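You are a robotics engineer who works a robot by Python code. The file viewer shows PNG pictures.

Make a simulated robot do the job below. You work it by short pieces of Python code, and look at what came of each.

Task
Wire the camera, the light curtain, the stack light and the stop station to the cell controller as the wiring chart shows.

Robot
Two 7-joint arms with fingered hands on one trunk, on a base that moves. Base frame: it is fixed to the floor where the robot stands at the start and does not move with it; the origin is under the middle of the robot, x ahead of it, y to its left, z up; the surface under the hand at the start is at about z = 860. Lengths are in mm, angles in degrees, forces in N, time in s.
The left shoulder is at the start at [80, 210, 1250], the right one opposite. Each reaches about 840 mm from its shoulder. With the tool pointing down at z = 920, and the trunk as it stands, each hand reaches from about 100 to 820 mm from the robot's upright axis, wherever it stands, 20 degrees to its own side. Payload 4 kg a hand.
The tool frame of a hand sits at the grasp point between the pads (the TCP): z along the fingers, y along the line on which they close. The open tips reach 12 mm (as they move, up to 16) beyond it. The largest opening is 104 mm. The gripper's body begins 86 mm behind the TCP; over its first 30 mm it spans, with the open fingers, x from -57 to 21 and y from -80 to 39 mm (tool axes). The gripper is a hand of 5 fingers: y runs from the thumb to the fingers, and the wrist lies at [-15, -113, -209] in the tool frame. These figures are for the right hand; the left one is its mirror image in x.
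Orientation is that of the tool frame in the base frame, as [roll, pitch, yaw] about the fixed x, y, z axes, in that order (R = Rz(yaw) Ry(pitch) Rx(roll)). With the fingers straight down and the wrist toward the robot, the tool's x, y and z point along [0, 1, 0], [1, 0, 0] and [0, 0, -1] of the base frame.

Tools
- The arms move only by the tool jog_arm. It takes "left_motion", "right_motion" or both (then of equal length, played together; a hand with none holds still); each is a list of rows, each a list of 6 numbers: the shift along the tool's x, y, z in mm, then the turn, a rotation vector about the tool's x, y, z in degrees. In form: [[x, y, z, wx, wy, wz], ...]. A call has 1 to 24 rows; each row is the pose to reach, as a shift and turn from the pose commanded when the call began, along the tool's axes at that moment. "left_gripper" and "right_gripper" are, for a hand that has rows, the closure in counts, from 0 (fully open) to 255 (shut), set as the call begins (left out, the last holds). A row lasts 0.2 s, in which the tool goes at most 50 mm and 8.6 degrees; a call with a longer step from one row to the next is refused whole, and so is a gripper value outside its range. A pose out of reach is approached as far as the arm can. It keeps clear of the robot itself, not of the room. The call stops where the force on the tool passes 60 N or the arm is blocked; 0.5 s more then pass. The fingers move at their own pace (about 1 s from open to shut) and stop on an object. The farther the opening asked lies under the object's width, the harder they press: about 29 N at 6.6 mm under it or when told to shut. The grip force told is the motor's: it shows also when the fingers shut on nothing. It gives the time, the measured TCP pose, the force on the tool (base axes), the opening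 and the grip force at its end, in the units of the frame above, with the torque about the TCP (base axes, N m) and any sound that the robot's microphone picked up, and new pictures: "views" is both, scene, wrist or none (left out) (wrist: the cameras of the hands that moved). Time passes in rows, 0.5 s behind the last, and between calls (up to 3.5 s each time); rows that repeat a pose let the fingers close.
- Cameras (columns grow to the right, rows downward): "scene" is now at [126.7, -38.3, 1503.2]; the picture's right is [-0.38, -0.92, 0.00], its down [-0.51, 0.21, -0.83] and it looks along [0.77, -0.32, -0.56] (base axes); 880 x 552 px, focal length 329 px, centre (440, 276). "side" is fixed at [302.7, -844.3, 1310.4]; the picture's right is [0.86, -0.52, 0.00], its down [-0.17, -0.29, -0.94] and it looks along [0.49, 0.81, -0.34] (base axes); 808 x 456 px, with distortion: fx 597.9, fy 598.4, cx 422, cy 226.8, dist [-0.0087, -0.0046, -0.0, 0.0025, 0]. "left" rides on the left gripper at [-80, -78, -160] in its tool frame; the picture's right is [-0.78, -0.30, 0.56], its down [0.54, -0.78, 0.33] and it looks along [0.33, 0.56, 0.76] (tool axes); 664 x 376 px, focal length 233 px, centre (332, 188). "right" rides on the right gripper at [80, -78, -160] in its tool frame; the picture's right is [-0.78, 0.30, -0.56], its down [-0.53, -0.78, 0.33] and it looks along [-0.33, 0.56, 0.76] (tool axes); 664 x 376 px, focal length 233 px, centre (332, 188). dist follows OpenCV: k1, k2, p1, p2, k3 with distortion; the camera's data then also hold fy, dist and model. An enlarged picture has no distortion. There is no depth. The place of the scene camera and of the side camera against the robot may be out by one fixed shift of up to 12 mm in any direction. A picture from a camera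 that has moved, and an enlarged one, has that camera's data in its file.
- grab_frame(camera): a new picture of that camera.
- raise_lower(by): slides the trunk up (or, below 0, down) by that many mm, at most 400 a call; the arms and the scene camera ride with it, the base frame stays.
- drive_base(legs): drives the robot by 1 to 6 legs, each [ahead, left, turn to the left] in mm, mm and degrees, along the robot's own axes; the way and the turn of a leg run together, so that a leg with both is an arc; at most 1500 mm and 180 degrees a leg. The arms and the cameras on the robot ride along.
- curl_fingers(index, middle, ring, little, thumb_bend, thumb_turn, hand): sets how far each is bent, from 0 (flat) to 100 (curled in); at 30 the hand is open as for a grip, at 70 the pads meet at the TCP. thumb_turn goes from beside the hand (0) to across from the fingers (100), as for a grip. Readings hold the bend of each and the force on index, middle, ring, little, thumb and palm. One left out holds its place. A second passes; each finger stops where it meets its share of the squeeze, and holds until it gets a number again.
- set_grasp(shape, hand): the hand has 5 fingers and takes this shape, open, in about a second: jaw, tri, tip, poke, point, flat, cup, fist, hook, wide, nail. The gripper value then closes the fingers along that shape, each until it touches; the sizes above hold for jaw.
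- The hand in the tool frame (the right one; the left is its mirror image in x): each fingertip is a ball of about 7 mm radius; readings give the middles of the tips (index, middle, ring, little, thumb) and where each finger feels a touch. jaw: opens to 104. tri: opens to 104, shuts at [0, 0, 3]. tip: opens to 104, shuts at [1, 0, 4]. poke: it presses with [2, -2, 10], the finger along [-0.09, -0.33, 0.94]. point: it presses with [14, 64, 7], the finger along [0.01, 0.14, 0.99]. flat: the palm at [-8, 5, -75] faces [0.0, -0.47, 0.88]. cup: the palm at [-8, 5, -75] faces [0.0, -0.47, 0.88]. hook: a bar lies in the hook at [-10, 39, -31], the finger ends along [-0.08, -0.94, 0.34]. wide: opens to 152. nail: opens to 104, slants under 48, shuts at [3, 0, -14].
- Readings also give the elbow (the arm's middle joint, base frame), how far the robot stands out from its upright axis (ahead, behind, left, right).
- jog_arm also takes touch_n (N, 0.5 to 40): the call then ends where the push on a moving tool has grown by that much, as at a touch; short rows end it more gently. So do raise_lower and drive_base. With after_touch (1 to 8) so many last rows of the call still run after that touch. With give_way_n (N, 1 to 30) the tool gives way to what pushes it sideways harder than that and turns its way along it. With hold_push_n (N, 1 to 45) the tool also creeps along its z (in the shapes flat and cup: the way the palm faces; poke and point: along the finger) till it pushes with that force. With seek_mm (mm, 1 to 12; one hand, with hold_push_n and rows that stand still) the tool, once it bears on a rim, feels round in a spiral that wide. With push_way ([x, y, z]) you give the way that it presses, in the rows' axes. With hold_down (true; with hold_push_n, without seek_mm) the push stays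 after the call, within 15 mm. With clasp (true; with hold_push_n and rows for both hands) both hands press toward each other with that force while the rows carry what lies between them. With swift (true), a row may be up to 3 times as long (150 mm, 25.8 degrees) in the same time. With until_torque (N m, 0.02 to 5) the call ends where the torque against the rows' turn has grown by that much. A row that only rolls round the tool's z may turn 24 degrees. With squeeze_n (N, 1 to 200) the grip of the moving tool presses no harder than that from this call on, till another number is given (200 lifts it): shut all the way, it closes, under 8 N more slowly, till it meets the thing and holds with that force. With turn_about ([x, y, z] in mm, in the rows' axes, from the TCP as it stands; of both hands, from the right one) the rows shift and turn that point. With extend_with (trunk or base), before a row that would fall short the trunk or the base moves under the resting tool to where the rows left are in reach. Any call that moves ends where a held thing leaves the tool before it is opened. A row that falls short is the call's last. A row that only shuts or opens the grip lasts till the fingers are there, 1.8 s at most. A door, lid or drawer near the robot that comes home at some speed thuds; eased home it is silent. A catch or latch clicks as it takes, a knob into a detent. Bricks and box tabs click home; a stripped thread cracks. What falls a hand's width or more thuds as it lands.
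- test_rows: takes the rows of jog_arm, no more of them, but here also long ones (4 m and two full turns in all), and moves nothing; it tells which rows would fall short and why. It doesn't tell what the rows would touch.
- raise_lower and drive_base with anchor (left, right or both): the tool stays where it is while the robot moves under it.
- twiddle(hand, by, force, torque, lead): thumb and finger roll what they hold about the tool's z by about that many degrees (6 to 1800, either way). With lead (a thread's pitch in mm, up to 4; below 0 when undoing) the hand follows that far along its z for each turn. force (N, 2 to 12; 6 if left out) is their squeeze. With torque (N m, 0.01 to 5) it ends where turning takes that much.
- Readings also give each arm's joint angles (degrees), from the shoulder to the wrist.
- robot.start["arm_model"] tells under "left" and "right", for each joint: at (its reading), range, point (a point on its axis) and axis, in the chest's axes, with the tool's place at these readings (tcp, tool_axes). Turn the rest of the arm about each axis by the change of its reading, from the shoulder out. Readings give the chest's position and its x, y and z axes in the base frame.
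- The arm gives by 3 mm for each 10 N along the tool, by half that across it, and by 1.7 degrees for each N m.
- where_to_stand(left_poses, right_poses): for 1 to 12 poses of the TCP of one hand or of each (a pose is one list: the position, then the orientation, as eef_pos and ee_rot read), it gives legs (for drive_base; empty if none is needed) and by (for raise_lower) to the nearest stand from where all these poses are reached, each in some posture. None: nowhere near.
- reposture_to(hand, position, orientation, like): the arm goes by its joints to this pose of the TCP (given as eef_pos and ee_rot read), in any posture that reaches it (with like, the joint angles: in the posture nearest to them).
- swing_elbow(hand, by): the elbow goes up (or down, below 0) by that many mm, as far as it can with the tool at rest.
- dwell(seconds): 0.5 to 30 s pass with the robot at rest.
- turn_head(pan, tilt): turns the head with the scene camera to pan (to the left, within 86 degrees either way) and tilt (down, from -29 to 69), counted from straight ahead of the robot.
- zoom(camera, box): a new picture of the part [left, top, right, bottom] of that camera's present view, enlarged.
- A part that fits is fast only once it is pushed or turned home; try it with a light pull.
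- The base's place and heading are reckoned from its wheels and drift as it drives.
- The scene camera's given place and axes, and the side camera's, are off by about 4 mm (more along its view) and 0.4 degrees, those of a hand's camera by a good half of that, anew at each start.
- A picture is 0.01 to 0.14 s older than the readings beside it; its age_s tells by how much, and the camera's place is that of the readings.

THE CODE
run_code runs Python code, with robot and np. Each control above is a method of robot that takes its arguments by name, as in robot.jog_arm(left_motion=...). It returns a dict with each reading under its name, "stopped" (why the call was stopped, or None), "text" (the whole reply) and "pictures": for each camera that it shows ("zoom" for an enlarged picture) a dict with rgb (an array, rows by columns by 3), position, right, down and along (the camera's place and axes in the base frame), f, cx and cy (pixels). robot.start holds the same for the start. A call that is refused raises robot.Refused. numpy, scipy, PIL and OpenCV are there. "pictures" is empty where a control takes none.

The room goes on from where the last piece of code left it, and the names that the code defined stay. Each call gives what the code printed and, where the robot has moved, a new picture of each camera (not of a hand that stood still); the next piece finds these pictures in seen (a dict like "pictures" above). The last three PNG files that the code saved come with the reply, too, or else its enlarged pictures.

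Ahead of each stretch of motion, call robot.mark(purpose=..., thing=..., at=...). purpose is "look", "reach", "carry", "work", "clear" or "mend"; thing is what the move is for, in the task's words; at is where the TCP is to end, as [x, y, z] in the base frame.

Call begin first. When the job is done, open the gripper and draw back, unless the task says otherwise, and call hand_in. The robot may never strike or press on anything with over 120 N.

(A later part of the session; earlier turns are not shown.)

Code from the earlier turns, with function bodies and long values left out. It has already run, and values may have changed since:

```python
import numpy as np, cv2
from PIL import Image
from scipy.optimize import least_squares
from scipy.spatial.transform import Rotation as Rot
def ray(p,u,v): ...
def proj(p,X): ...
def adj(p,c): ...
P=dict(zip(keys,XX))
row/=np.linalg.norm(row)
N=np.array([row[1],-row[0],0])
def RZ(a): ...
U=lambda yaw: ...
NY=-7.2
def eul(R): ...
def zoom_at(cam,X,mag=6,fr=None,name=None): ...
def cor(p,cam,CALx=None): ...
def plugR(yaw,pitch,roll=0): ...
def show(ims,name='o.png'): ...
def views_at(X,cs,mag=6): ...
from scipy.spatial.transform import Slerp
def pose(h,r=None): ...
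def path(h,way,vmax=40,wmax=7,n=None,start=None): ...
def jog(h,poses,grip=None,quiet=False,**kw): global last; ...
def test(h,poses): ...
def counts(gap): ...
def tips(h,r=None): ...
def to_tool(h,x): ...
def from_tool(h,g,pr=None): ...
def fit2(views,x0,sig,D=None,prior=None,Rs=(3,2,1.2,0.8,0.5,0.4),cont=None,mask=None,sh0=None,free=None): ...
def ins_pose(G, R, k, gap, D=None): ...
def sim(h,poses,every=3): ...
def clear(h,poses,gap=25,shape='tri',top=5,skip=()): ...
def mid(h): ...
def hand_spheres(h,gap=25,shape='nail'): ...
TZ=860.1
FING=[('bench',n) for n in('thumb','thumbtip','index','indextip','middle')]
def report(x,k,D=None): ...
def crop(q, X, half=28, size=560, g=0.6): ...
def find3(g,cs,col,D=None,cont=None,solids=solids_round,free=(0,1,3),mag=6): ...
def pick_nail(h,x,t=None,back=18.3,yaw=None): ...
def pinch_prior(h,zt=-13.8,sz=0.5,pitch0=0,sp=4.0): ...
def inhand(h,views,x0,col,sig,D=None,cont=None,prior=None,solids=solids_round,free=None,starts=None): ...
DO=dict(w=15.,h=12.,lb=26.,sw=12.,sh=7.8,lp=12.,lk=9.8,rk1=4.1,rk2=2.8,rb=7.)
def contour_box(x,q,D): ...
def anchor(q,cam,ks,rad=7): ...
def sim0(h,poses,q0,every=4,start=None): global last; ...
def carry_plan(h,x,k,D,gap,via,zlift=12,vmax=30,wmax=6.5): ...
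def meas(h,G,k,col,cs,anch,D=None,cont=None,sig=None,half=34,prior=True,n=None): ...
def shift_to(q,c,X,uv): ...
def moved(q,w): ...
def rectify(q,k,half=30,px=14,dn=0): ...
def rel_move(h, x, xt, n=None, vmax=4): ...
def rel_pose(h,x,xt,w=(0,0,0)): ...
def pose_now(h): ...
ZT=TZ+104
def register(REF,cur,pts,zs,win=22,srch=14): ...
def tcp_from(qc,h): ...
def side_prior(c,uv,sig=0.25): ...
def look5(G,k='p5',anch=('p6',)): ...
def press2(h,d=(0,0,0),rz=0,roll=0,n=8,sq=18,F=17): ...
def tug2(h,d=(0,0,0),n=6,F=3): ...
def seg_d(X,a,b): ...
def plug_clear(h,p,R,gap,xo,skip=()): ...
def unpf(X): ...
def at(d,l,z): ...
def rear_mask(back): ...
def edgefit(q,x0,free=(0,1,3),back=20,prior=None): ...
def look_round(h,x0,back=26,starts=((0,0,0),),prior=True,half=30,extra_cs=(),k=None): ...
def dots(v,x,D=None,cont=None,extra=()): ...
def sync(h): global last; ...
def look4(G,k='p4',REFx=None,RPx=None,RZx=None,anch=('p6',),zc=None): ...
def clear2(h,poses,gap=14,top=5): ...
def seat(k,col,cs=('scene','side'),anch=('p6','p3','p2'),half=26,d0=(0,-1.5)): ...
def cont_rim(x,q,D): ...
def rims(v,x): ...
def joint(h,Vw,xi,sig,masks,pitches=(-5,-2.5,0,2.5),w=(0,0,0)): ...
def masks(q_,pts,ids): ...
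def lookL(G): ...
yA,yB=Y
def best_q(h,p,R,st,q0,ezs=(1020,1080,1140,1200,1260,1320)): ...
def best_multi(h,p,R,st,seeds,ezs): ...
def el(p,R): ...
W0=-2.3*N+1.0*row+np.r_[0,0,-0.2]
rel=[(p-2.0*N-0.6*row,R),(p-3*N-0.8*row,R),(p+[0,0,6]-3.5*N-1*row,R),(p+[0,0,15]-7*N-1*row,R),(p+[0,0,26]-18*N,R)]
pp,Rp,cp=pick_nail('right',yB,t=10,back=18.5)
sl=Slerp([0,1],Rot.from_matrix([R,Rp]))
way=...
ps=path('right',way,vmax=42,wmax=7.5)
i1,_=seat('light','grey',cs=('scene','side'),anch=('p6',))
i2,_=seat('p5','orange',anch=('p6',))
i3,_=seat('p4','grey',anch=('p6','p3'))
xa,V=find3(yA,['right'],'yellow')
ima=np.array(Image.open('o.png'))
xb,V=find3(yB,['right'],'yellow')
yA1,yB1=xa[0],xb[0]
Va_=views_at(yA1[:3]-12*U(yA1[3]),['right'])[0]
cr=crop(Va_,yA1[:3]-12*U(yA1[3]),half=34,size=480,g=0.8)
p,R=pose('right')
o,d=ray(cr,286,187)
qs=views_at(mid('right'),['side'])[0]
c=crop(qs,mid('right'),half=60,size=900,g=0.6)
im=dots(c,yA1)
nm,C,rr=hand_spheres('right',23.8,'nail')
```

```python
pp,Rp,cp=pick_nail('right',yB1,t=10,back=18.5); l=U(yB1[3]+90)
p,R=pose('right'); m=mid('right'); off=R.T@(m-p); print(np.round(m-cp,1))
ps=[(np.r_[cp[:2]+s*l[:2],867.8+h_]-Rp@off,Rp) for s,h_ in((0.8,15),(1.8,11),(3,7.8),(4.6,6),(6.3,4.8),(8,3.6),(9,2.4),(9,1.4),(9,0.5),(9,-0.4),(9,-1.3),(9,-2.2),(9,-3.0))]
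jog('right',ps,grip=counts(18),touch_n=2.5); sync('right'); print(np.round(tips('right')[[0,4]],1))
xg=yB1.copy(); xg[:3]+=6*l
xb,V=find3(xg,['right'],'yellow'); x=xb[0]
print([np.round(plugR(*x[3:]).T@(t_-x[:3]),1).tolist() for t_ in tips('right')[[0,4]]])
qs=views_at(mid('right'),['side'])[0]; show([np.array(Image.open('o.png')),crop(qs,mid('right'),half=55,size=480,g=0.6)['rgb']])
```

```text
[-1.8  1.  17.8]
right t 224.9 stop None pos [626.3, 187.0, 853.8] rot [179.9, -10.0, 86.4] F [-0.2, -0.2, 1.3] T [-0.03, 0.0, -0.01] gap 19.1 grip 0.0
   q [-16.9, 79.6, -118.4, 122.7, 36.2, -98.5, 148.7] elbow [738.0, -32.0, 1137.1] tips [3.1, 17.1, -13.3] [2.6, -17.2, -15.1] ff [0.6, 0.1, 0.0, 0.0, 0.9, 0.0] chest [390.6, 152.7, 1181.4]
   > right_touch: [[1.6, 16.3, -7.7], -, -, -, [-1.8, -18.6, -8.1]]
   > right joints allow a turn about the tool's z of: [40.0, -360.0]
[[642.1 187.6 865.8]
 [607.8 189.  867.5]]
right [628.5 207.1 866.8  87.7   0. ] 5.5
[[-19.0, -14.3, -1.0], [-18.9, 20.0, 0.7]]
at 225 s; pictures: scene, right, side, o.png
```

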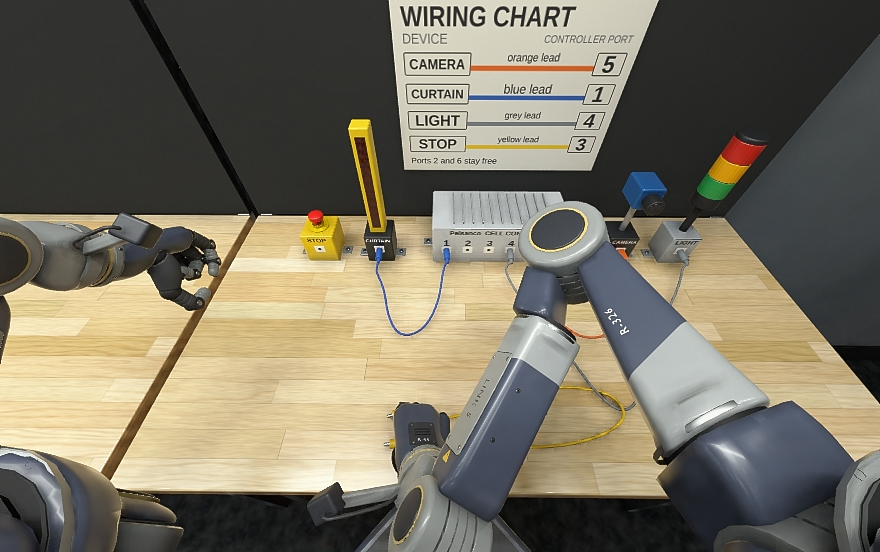

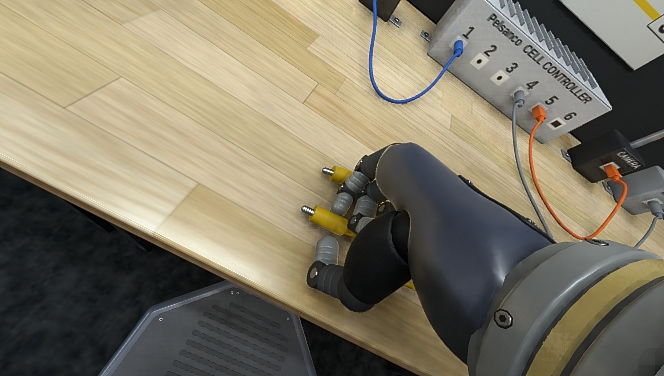

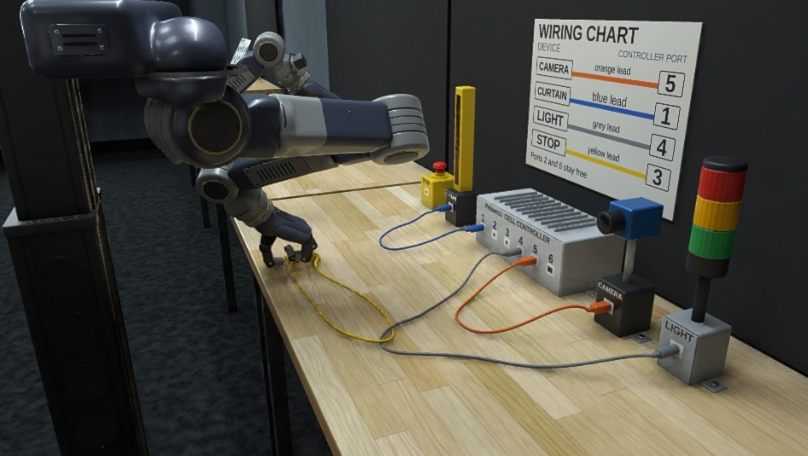

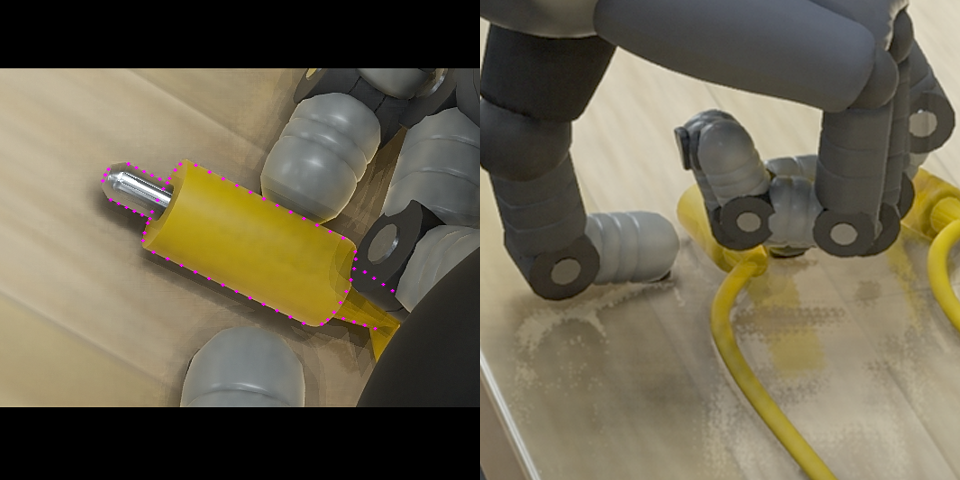

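```python
p,R=pose('right')
jog('right',[(p-1.0*l*min(1,(i+1)/2),R) for i in range(5)],grip=255,squeeze_n=5,hold_push_n=3); sync('right')
def look_y(x0,cs=('right',),half=26):
    V=views_at(np.array(x0[:3])-10*U(x0[3]),list(cs))
    x,Vs=inhand('right',V[:1],x0,'yellow',[0.02],prior=pinch_prior('right',sz=0.8))
    print('tips in plug frame',[np.round(plugR(*x[3:]).T@(t_-x[:3]),1).tolist() for t_ in tips('right')[[0,4]]])
    show([rims(crop(v,x[:3]-10*U(x[3]),half=half,size=600,g=0.7),x) for v in V]); return x,V
x,V=look_y(x+np.r_[1.5*l,0,0])
```

```text
right t 226.6 stop None pos [627.8, 187.9, 852.0] rot [179.9, -10.1, 86.4] F [0.7, 0.4, 4.1] T [0.0, 0.01, 0.03] gap 9.5 grip 4.4
   q [-16.7, 79.5, -118.4, 122.5, 36.1, -98.3, 148.5] elbow [741.1, -32.0, 1139.0] tips [2.9, 11.1, -14.7] [3.4, -12.2, -16.5] ff [6.6, 0.1, 0.0, 0.1, 5.5, 0.0] chest [390.5, 152.7, 1181.4]
   > left_mean force: [-0.04, 0.17, 0.3]
   > right_mean force: [0.17, 0.09, 3.19]
   > right_touch: [[2.3, 8.7, -12.4], -, -, -, [1.6, -7.6, -13.5]]
   > right joints allow a turn about the tool's z of: [40.0, -360.0]
fit [624.4 207.8 868.7  91.6   1.7] score 4.91 shift [[-0.0, 0.0]] sd [0.25 0.13 0.55 0.74 1.56]
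tips in plug frame [[-20.5, -12.5, -1.0], [-18.1, 10.6, 0.8]]
at 227 s; pictures: scene, right, side, o.png
```

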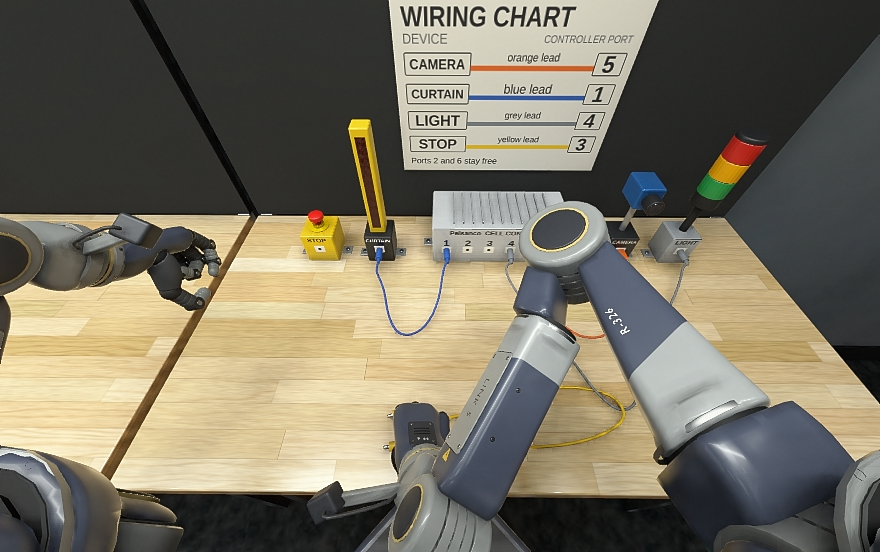

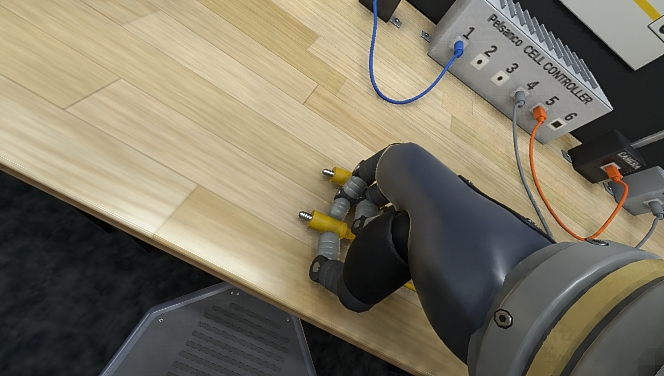

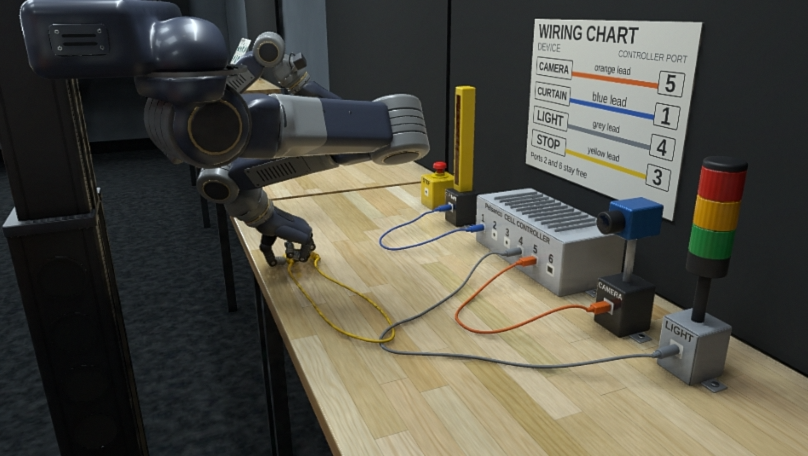

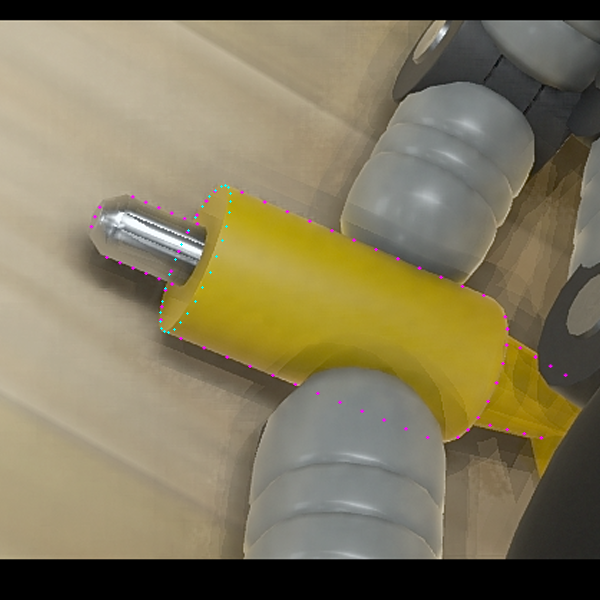

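```python
xg=x.copy(); xg[4]=1.0; G=to_tool('right',xg)
p,R=pose('right'); Re=RZ(NY-xg[3])@R; pe=ins_pose(G,Re,'p3',30)-W0; sl=Slerp([0,1],Rot.from_matrix([R,Re]))
ps=[(p+[0,0,3],R),(p+[0,0,10],R)]
way=[(p+[10,-4,55],sl(0.04).as_matrix()),(np.r_[700,150,945],sl(0.22).as_matrix()),(np.r_[795,75,945],sl(0.52).as_matrix()),(np.r_[872,8,905],sl(0.85).as_matrix()),(pe,Re)]
ps+=path('right',way,vmax=32,wmax=6.5,start=ps[-1]); print(len(ps)); clear('right',ps[2:],12,'nail',skip=FING,top=3)
pin=ins_pose(G,Re,'p3',-9.1)-W0; sim('right',ps+[(pin,Re)],4); test('right',ps[1:]+[(pin,Re)])
```

```text
21
clear: [(41.6, 18, 'ctrl', 'thumb'), (46.9, 18, 'ctrl', 'thumbtip'), (48.1, 18, 'ctrl', 'index')]
0 [ -16.   80. -118.  123.   37.  -98.  148.] err 0.0 elbow [ 738.  -34. 1140.] wrist [ 510.  144. 1059.]
4 [ -14.   85. -106.  126.   48. -105.  146.] err 0.0 elbow [ 741.  -47. 1164.] wrist [ 520.  151. 1116.]
8 [  -0.   89.  -98.  118.   57. -109.  146.] err 0.0 elbow [ 737. -119. 1180.] wrist [ 608.  150. 1148.]
12 [   8.   88.  -96.  105.   60. -112.  150.] err 0.0 elbow [ 726. -162. 1177.] wrist [ 705.  137. 1147.]
16 [   9.   84.  -98.   86.   61. -112.  156.] err 0.0 elbow [ 723. -166. 1152.] wrist [ 803.  121. 1112.]
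20 [   3.   81.  -97.   60.   61. -110.  156.] err 0.0 elbow [ 731. -135. 1138.] wrist [ 899.  109. 1087.]
21 [  -2.   82.  -97.   48.   61. -105.  148.] err 0.0 elbow [ 736. -112. 1142.] wrist [ 938.  104. 1087.]
every row is in reach
right fingertips at the last pose, as now bent (base frame): [[961.0, -30.0, 898.0], [946.0, -12.0, 937.0], [930.0, -4.0, 941.0], [919.0, -1.0, 944.0], [966.0, -6.0, 900.0]]
at 227 s; pictures: scene, side
```

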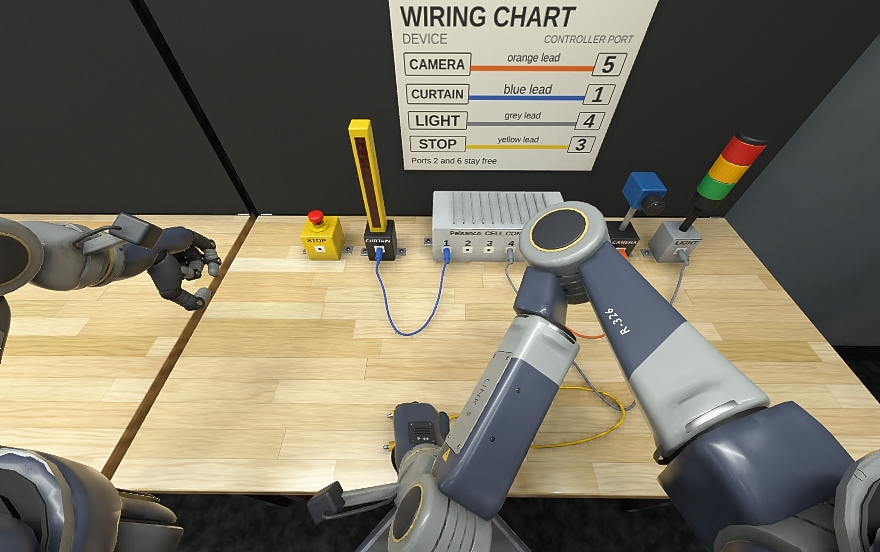

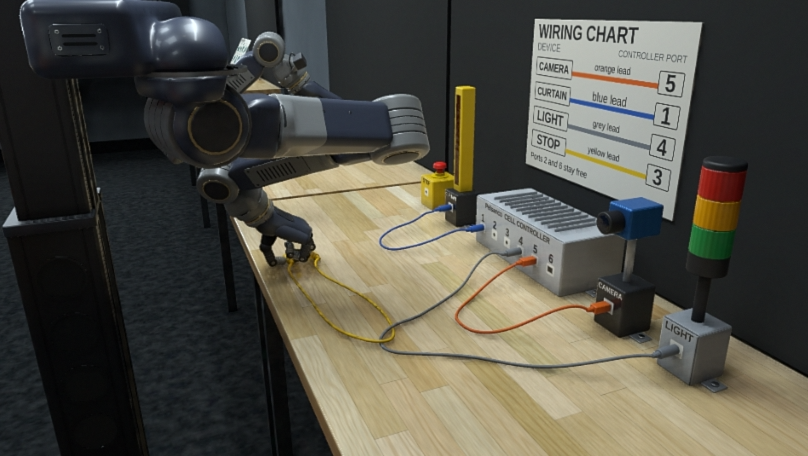

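```python
robot.mark(purpose='carry',thing='yellow plug to controller port 3',at=[float(v) for v in pin])
jog('right',ps,grip=255,squeeze_n=10); sync('right')
x,V=look_y(from_tool('right',G)[:5]); report(x,'p3')
q6=cor(zoom_at('right',P['p3']+[0,0,4],6),'right')
show([rectify(q6,'p3',half=22,dn=d) for d in (1.5,2.5)],'a.png')
qs=anchor(views_at(x[:3]-10*N,['side'])[0],'side',['p3','p6'])
xw=x.copy(); xw[:3]+=W0; c=crop(qs,xw[:3]-14*N,half=30,size=900,g=0.55)
Image.fromarray(dots(c,xw)[200:700]).save('b.png')
```

```text
right t 231.2 stop None pos [925.2, -15.0, 883.7] rot [179.6, -10.2, -12.9] F [-0.5, -0.7, -0.3] T [-0.01, 0.01, 0.02] gap 7.5 grip 9.7
   q [1.6, 87.7, -107.8, 61.2, 73.4, -104.2, 159.2] elbow [737.3, -130.9, 1176.4] tips [3.4, 9.8, -13.6] [3.4, -12.9, -15.3] ff [9.3, 0.0, 0.0, 0.0, 9.2, 0.0] chest [389.9, 151.2, 1182.2]
   > right_touch: [[3.1, 6.6, -13.3], -, -, -, [3.1, -8.4, -13.6]]
   > right joints allow a turn about the tool's z of: [30.0, -130.0]
fit [945.8 -14.4 899.   -8.2   1.9] score 4.13 shift [[-0.0, 0.0]] sd [0.14 0.25 0.55 0.76 1.57]
tips in plug frame [[-20.0, -11.4, -0.8], [-18.4, 11.3, 0.6]]
tip vs p3 depth -25.8 left -1.1 up -0.9 | yaw -0.8 pitch 1.9 
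anchor side ['p3', 'p6'] [ 0.09  0.26  0.07 -0.04 -0.02 -0.01] [ 0.   0.1 -0.1 -0.2]
at 231 s; pictures: scene, right, side, o.png, a.png, b.png
```

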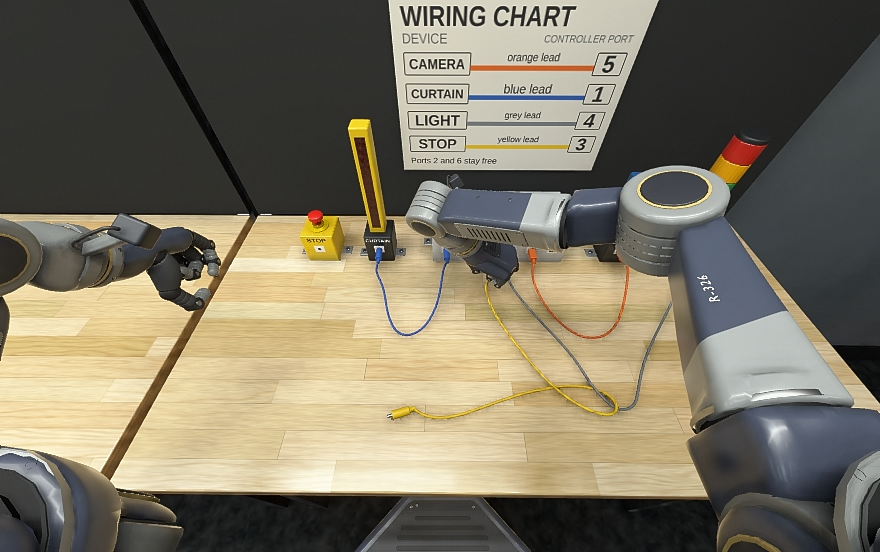

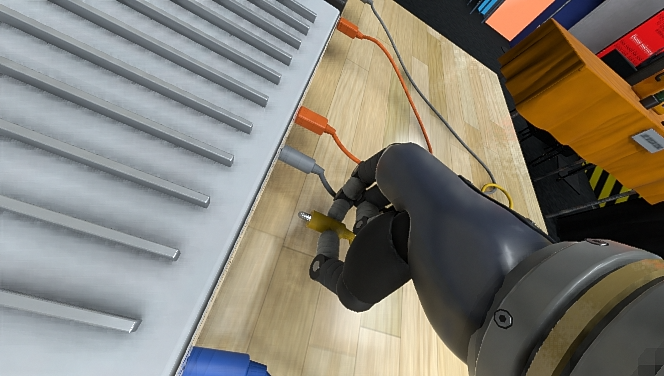

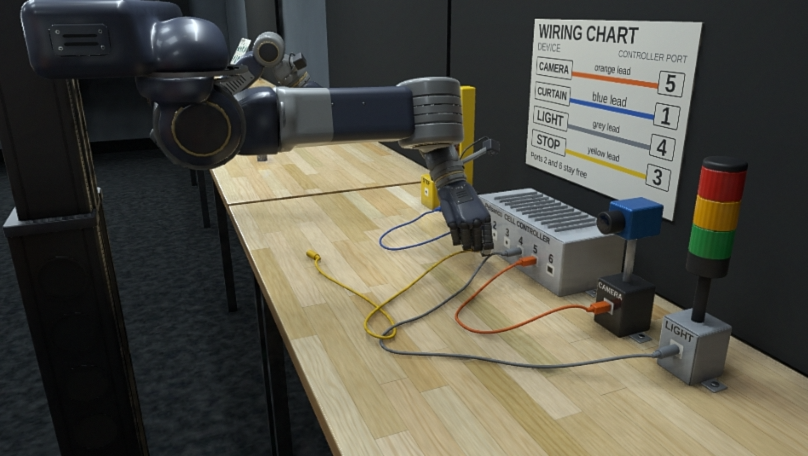

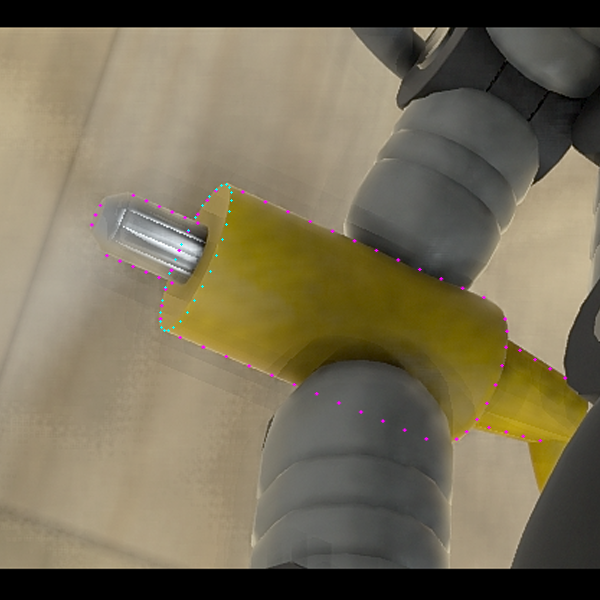

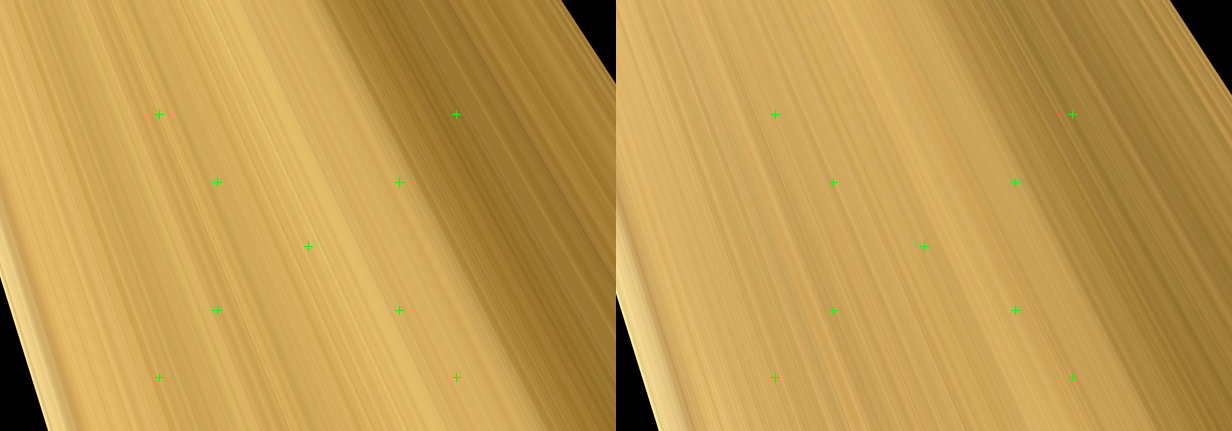

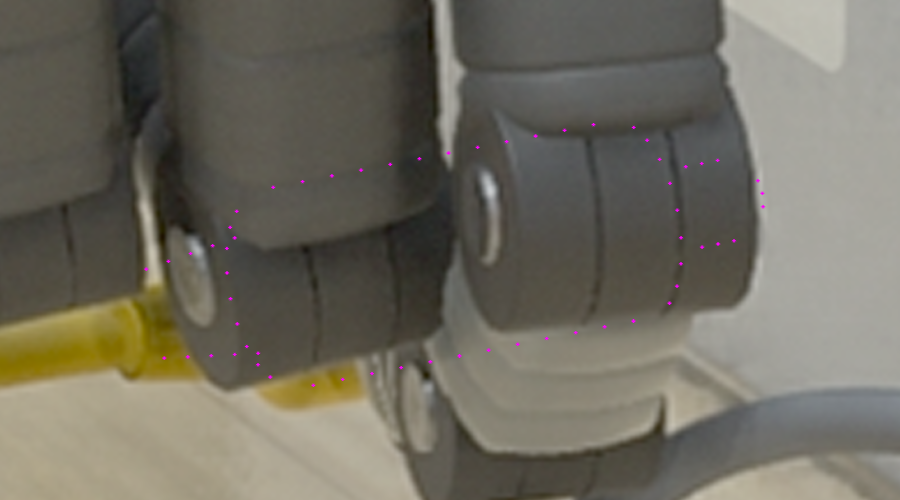

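```python
def seated_pose(k,yaw,pitch,gap=0.1,box=False):
    a=plugR(NY+yaw,pitch)[:,0]; c=P[k]+4*N-(4+gap)*a; return np.r_[c,NY+yaw,pitch,0] if box else np.r_[c,NY+yaw,pitch]
SE={'p4':(seated_pose('p4',-2.1,1.9),'grey'),'p5':(seated_pose('p5',0,0.4,-0.1,True),'orange'),'cam':(seated_pose('cam',-0.1,-1.4,0.2,True),'orange')}
def anchor_plugs(keys_=('p4','p5','cam'),w0=W0):
    ob=[]; ims=[]
    for k in keys_:
        xs_,col=SE[k]; box=col=='orange'; q=views_at(xs_[:3]-14*N,['right'])[0]
        mk=lambda q_,pts,ids:((pts-xs_[:3])@N<-9)*1.0
        xx=fit2([moved(q,w0)],xs_,[0.02],D=DO if box else None,cont=contour_box if box else None,free=[0,1],Rs=(1.8,1.2,0.7,0.45,0.35),mask=mk)[0]
        Xc=xs_[:3]-20*N; ob.append((Xc,q,proj(moved(q,w0),Xc+xx[:3]-xs_[:3]))); print(k,np.round([(xx-xs_)[:3]@N,(xx-xs_)[:3]@row],2))
        ims.append(dots(crop(moved(q,w0),xx[:3]-16*N,half=24,size=400,g=0.7),xx,D=DO if box else None,cont=contour_box if box else None))
    def res(c):
        return np.r_[np.concatenate([(proj(adj(q,c),X)-uv)*((X-q['position'])@q['along'])/q['f']/0.25 for X,q,uv in ob]),(c[:3]-w0)/1.0,c[3:]/0.12]
    s=least_squares(res,np.r_[w0,0,0,0]); print('cam offset N,row,z',np.round([s.x[:3]@N,s.x[:3]@row,s.x[2]],2),np.round(s.x[3:],2),'res',np.round(s.fun[:-6]*0.25,2)); return s.x,ims
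cc,ims=anchor_plugs()
Va=adj({a:b for a,b in V[0].items() if a!='_f'},cc)
def bottom_prior(c,uv,sig=0.25):
    sc=c['f']/((P['p3']-c['position'])@c['along'])
    def f(x):
        Rm=plugR(*x[3:]); a=proj(c,x[:3]-2*Rm[:,0]); b=proj(c,x[:3]-25*Rm[:,0]); t=(a-b)/np.linalg.norm(b-a)
        return [(((np.array(uv)-a)@np.r_[-t[1],t[0]])/sc-6.7)/sig]
    return f
xi=x.copy(); xi[:3]+=cc[:3]
bp=bottom_prior(c,(330,405+200))
x3,Vs3=inhand('right',[Va],xi,'yellow',[0.1],prior=lambda x:bp(x)+[(x[4]-1.5)/2]); report(x3,'p3')
show(ims+[dots(crop(qs,x3[:3]-24*N,half=24,size=400,g=0.6),x3)])
```

```text
p4 [0.71 1.5 ]
p5 [1.01 1.36]
cam [1.15 0.77]
cam offset N,row,z [-2.91 -0.45 -0.14] [ 0.04  0.02 -0.08] res [-0.06 -0.18  0.13  0.02 -0.01  0.1 ]
fit [942.5 -14.4 898.4  -7.7   3. ] score 4.08 shift [[-0.01, 0.0]] sd [0.15 0.26 0.53 0.59 1.22]
tip vs p3 depth -29.1 left -1.5 up -1.4 | yaw -0.4 pitch 3.0
at 231 s; pictures: o.png
```

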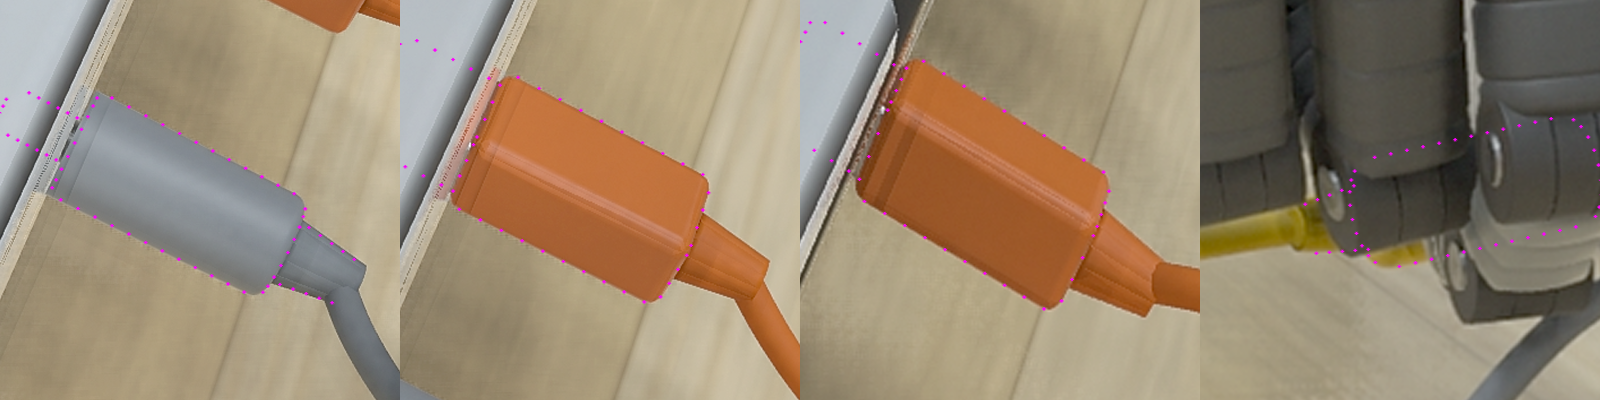

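```python
xw=x3.copy(); xw[4]=2.2; xw[:3]+=-0.1*row+np.r_[0,0,-0.3]; report(xw,'p3')
cur=cor(zoom_at('right',P['p3']+[0,0,45]+0*N-15*row,2.2),'right'); REF4=adj(cur,cc); Image.fromarray(REF4['rgb']).save('ref.png')
p,R=pose('right'); G=(R.T@(xw[:3]-cc[:3]-p),R.T@plugR(xw[3],xw[4]))
xt=np.r_[P['p3']-(9.1+3.5)*N,NY,0]
pe,Re=rel_pose('right',xw,xt,cc[:3]); print(np.round(pe-p,1),np.round(eul(Re),1))
ps=path('right',[(pe-10*N,Re),(pe,Re)],vmax=6,wmax=2)
print(plug_clear('right',pe+cc[:3]+13*N,Re,10,SE['p4'][0])); clear('right',[(pe+cc[:3]+14*N,Re)],10,'nail',skip=FING,top=3)
jog('right',ps,touch_n=3); sync('right')
```

```text
tip vs p3 depth -29.1 left -1.6 up -1.8 | yaw -0.4 pitch 2.2 
[25.  -1.8  2.9] [179.3  -8.  -12.6]
[('index', 3.7), ('middle', 7.4), ('ring', 17.1)]
clear: [(3.3, 0, 'ctrl', 'thumb'), (7.6, 0, 'ctrl', 'index'), (8.8, 0, 'ctrl', 'thumbtip')]
right t 233.0 stop None pos [949.0, -14.1, 887.6] rot [179.4, -8.0, -12.4] F [-0.8, -0.4, 0.2] T [0.0, -0.01, 0.02] gap 7.5 grip 9.9
   q [-1.5, 87.2, -107.1, 51.6, 73.2, -103.6, 151.1] elbow [739.1, -112.8, 1173.4] tips [3.4, 9.8, -13.6] [3.4, -12.9, -15.3] ff [9.0, 0.0, 0.0, 0.0, 9.0, 0.0] chest [390.1, 151.2, 1182.2]
   > right_touch: [[2.5, 6.0, -13.1], -, -, -, [2.7, -8.4, -14.0]]
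   > right joints allow a turn about the tool's z of: [40.0, -130.0]
at 233 s; pictures: scene, right, side, ref.png
```

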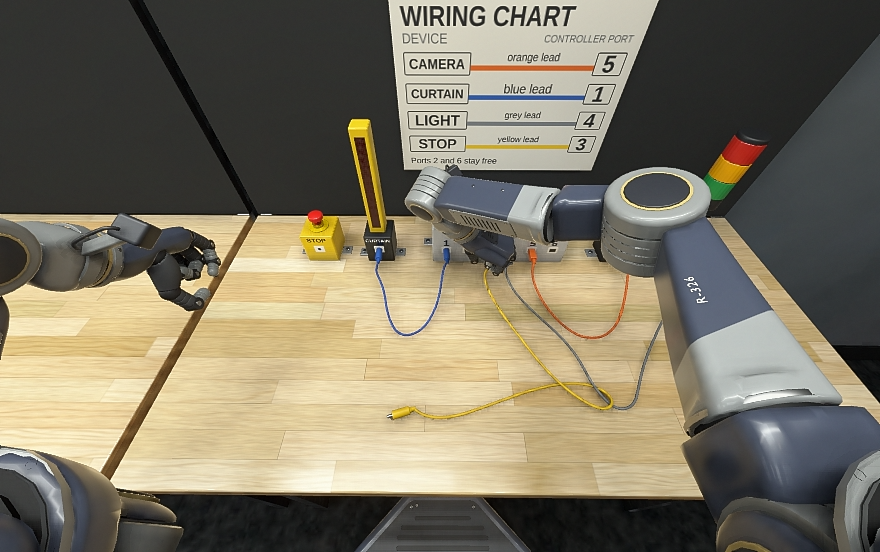

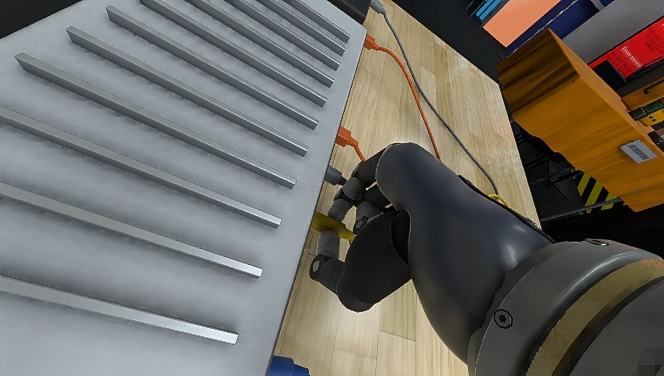

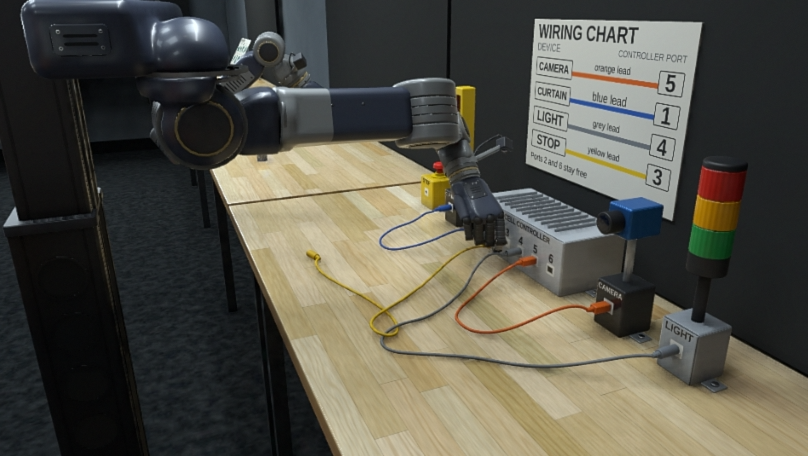

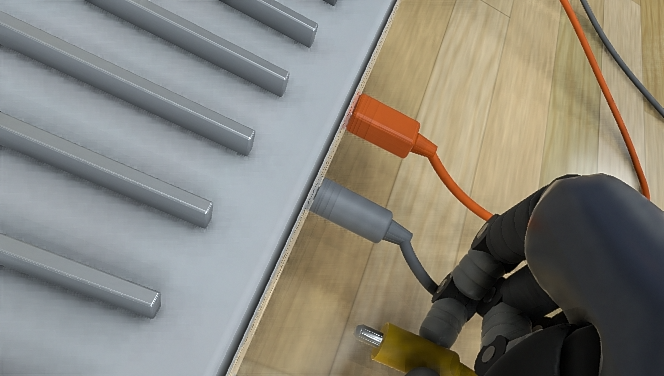

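```python
RP4=[(152,303),(205,213),(247,140),(282,82),(310,32),(415,142),(383,222),(509,14)]; RZ4=[ZT+2]*5+[901,901,TZ]
def look3(G):
    cur=cor(zoom_at('right',P['p3']+[0,0,64]+10*N-20*row,2.2),'right'); cc=register(REF4,cur,RP4,RZ4,srch=18,win=14)
    p,R=pose('right'); xg=from_tool('right',G,(p+cc[:3],R))[:5]; print('by grip',end=' '); report(xg,'p3')
    Va=adj(views_at(xg[:3]-12*N,['right'])[0],cc)
    qs=anchor(views_at(P['p3']-20*N,['side'])[0],'side',['p6']); qs=moved(qs,np.r_[0.06,0.29,0.06]); c=crop(qs,P['p3']-26*N,half=30,size=800,g=0.55)
    show([dots(crop(Va,xg[:3]-12*N,half=28,size=800,g=0.6),xg,extra=[P['p3']])[100:700],dots(c,xg,extra=[P['p3']])[100:700]],'b.png')
    return xg,cc,Va,c
xg,cc,Va,c=look3(G)
```

```text
reg [-2.63  0.56  0.58 -0.02 -0.21  0.21] res [-0.   0.   0.2  0.2 -0.1 -0.   0.3  0.1 -0.2 -0.2 -0.9 -0.2 -0.  -0.   0.2  0.1] ncc [0.48 0.81 0.85 0.86 0.88 0.92 0.78 0.94]
by grip tip vs p3 depth -6.2 left 0.8 up 0.1 | yaw 0.0 pitch -0.1 
anchor side ['p6'] [ 0.03 -0.03  0.   -0.   -0.01 -0.02] [0. 0.]
at 233 s; pictures: b.png
```

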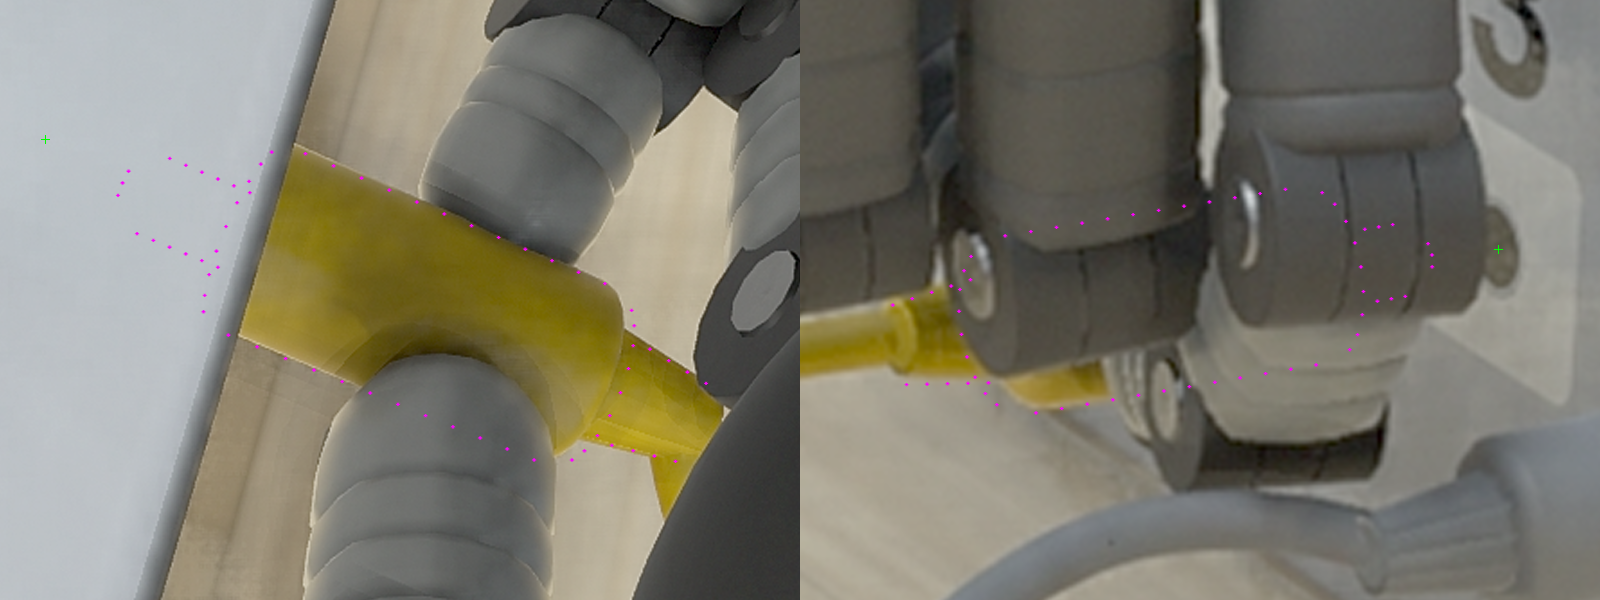

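```python
p,R=pose('right')
robot.mark(purpose='work',thing='yellow plug into controller port 3',at=[float(v) for v in p+14.3*N])
ps=[(p+d*N+min(1,d/2)*(-0.35*row),R) for d in [2.0,3.6]+list(np.arange(4.8,13.5,1.2))]
jog('right',ps,touch_n=4); sync('right')
xg,cc,Va,c=look3(G)
```

```text
right t 235.1 stop stopped in row 8 (right hand): the force on the tool changed by as much as was asked; the commanded pose now lies on the row's line, as far along as the tool got pos [955.1, -15.9, 885.1] rot [179.4, -8.1, -12.4] F [-1.8, 0.5, -0.7] T [-0.03, -0.03, 0.01] gap 7.4 grip 10.1
   q [-2.2, 86.9, -106.9, 49.1, 72.6, -103.1, 149.6] elbow [740.7, -108.2, 1169.3] tips [3.4, 9.8, -13.6] [1.6, -13.4, -15.4] ff [9.3, 0.1, 0.0, 0.0, 9.4, 0.1] chest [389.9, 151.3, 1182.2]
   > right_touch: [[3.2, 5.9, -12.9], -, -, -, [3.6, -7.9, -14.2]]
   > right joints allow a turn about the tool's z of: [50.0, -130.0]
   > stopped in row 8 (right hand): the force on the tool changed by as much as was asked; the commanded pose now lies on the row's line, as far along as the tool got
reg [-3.37  1.96 -1.01 -0.08 -0.24  0.24] res [ 0.   0.   0.   0.   0.   0.   0.2  0.1  0.  -0.1 -0.5  0.   0.   0.   0.1 -0.1] ncc [0.33 0.76 0.79 0.83 0.85 0.91 0.47 0.94]
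by grip tip vs p3 depth 1.1 left 0.0 up -0.7 | yaw -0.1 pitch 0.2 
anchor side ['p6'] [ 0.03 -0.03  0.   -0.   -0.01 -0.02] [0. 0.]
at 235 s; pictures: scene, right, side, b.png
```

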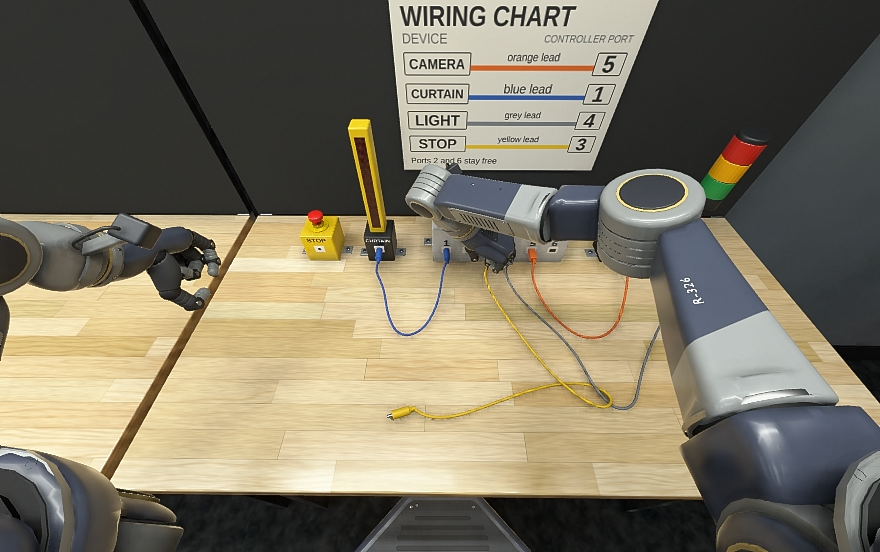

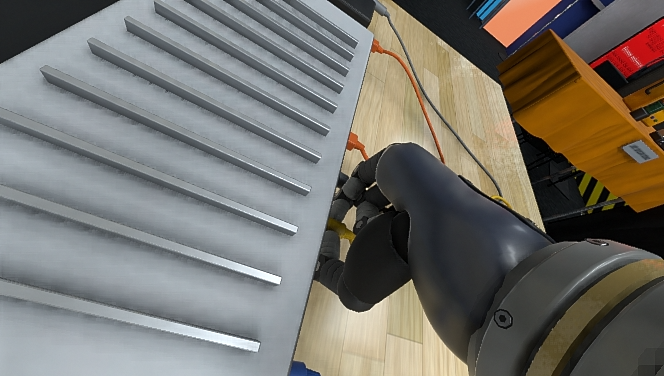

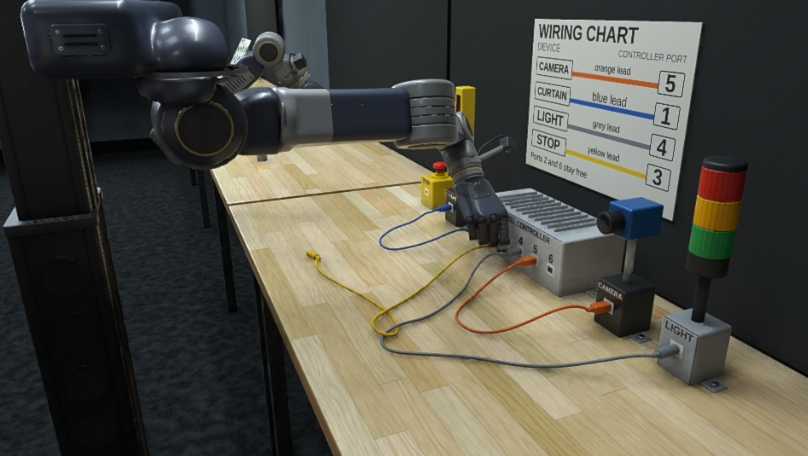

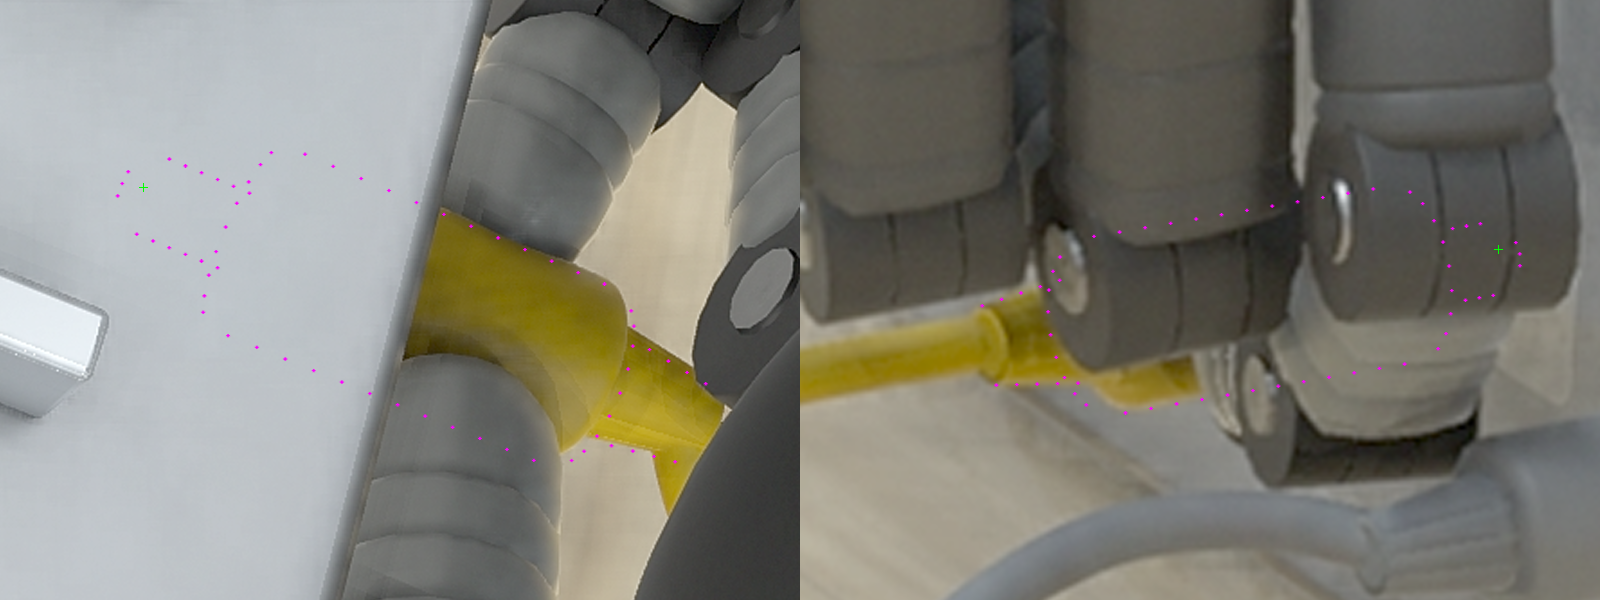

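```python
r=press2('right',d=1.3*row+np.r_[0,0,0.4],rz=2,n=10,sq=16,F=16); sync('right')
xg,cc,Va,c=look3(G)
```

```text
right t 237.6 stop None pos [966.8, -17.3, 887.4] rot [179.8, -8.1, -14.6] F [-7.6, 0.8, -0.1] T [0.0, -0.15, 0.02] gap 6.3 grip 16.4
   q [-4.7, 86.1, -106.3, 42.4, 72.5, -103.0, 147.3] elbow [739.9, -99.1, 1166.7] tips [6.2, 10.0, -12.8] [1.1, -12.3, -15.3] ff [16.3, 0.1, 0.0, 0.0, 16.1, 0.1] chest [388.8, 152.3, 1182.8]
   > left_mean force: [0.08, 0.16, 0.09]
   > right_mean force: [-10.22, -0.08, -0.33]
   > right_touch: [[4.7, 5.5, -12.9], -, -, -, [3.4, -6.7, -13.9]]
   > right joints allow a turn about the tool's z of: [30.0, -130.0]
   > heard: snap
advance [11.   1.6  0.9]
reg [-4.77  1.13 -0.57 -0.   -0.07  0.33] res [-0.   0.   0.   0.  -0.   0.  -0.   0.   0.1  0.1 -0.  -0.  -0.  -0.  -0.1 -0.1] ncc [0.28 0.72 0.75 0.78 0.82 0.61 0.44 0.9 ]
by grip tip vs p3 depth 10.2 left -0.6 up -0.1 | yaw -2.1 pitch 0.1 
anchor side ['p6'] [ 0.03 -0.03  0.   -0.   -0.01 -0.02] [ 0. -0.]
at 238 s; pictures: scene, right, side, b.png
```

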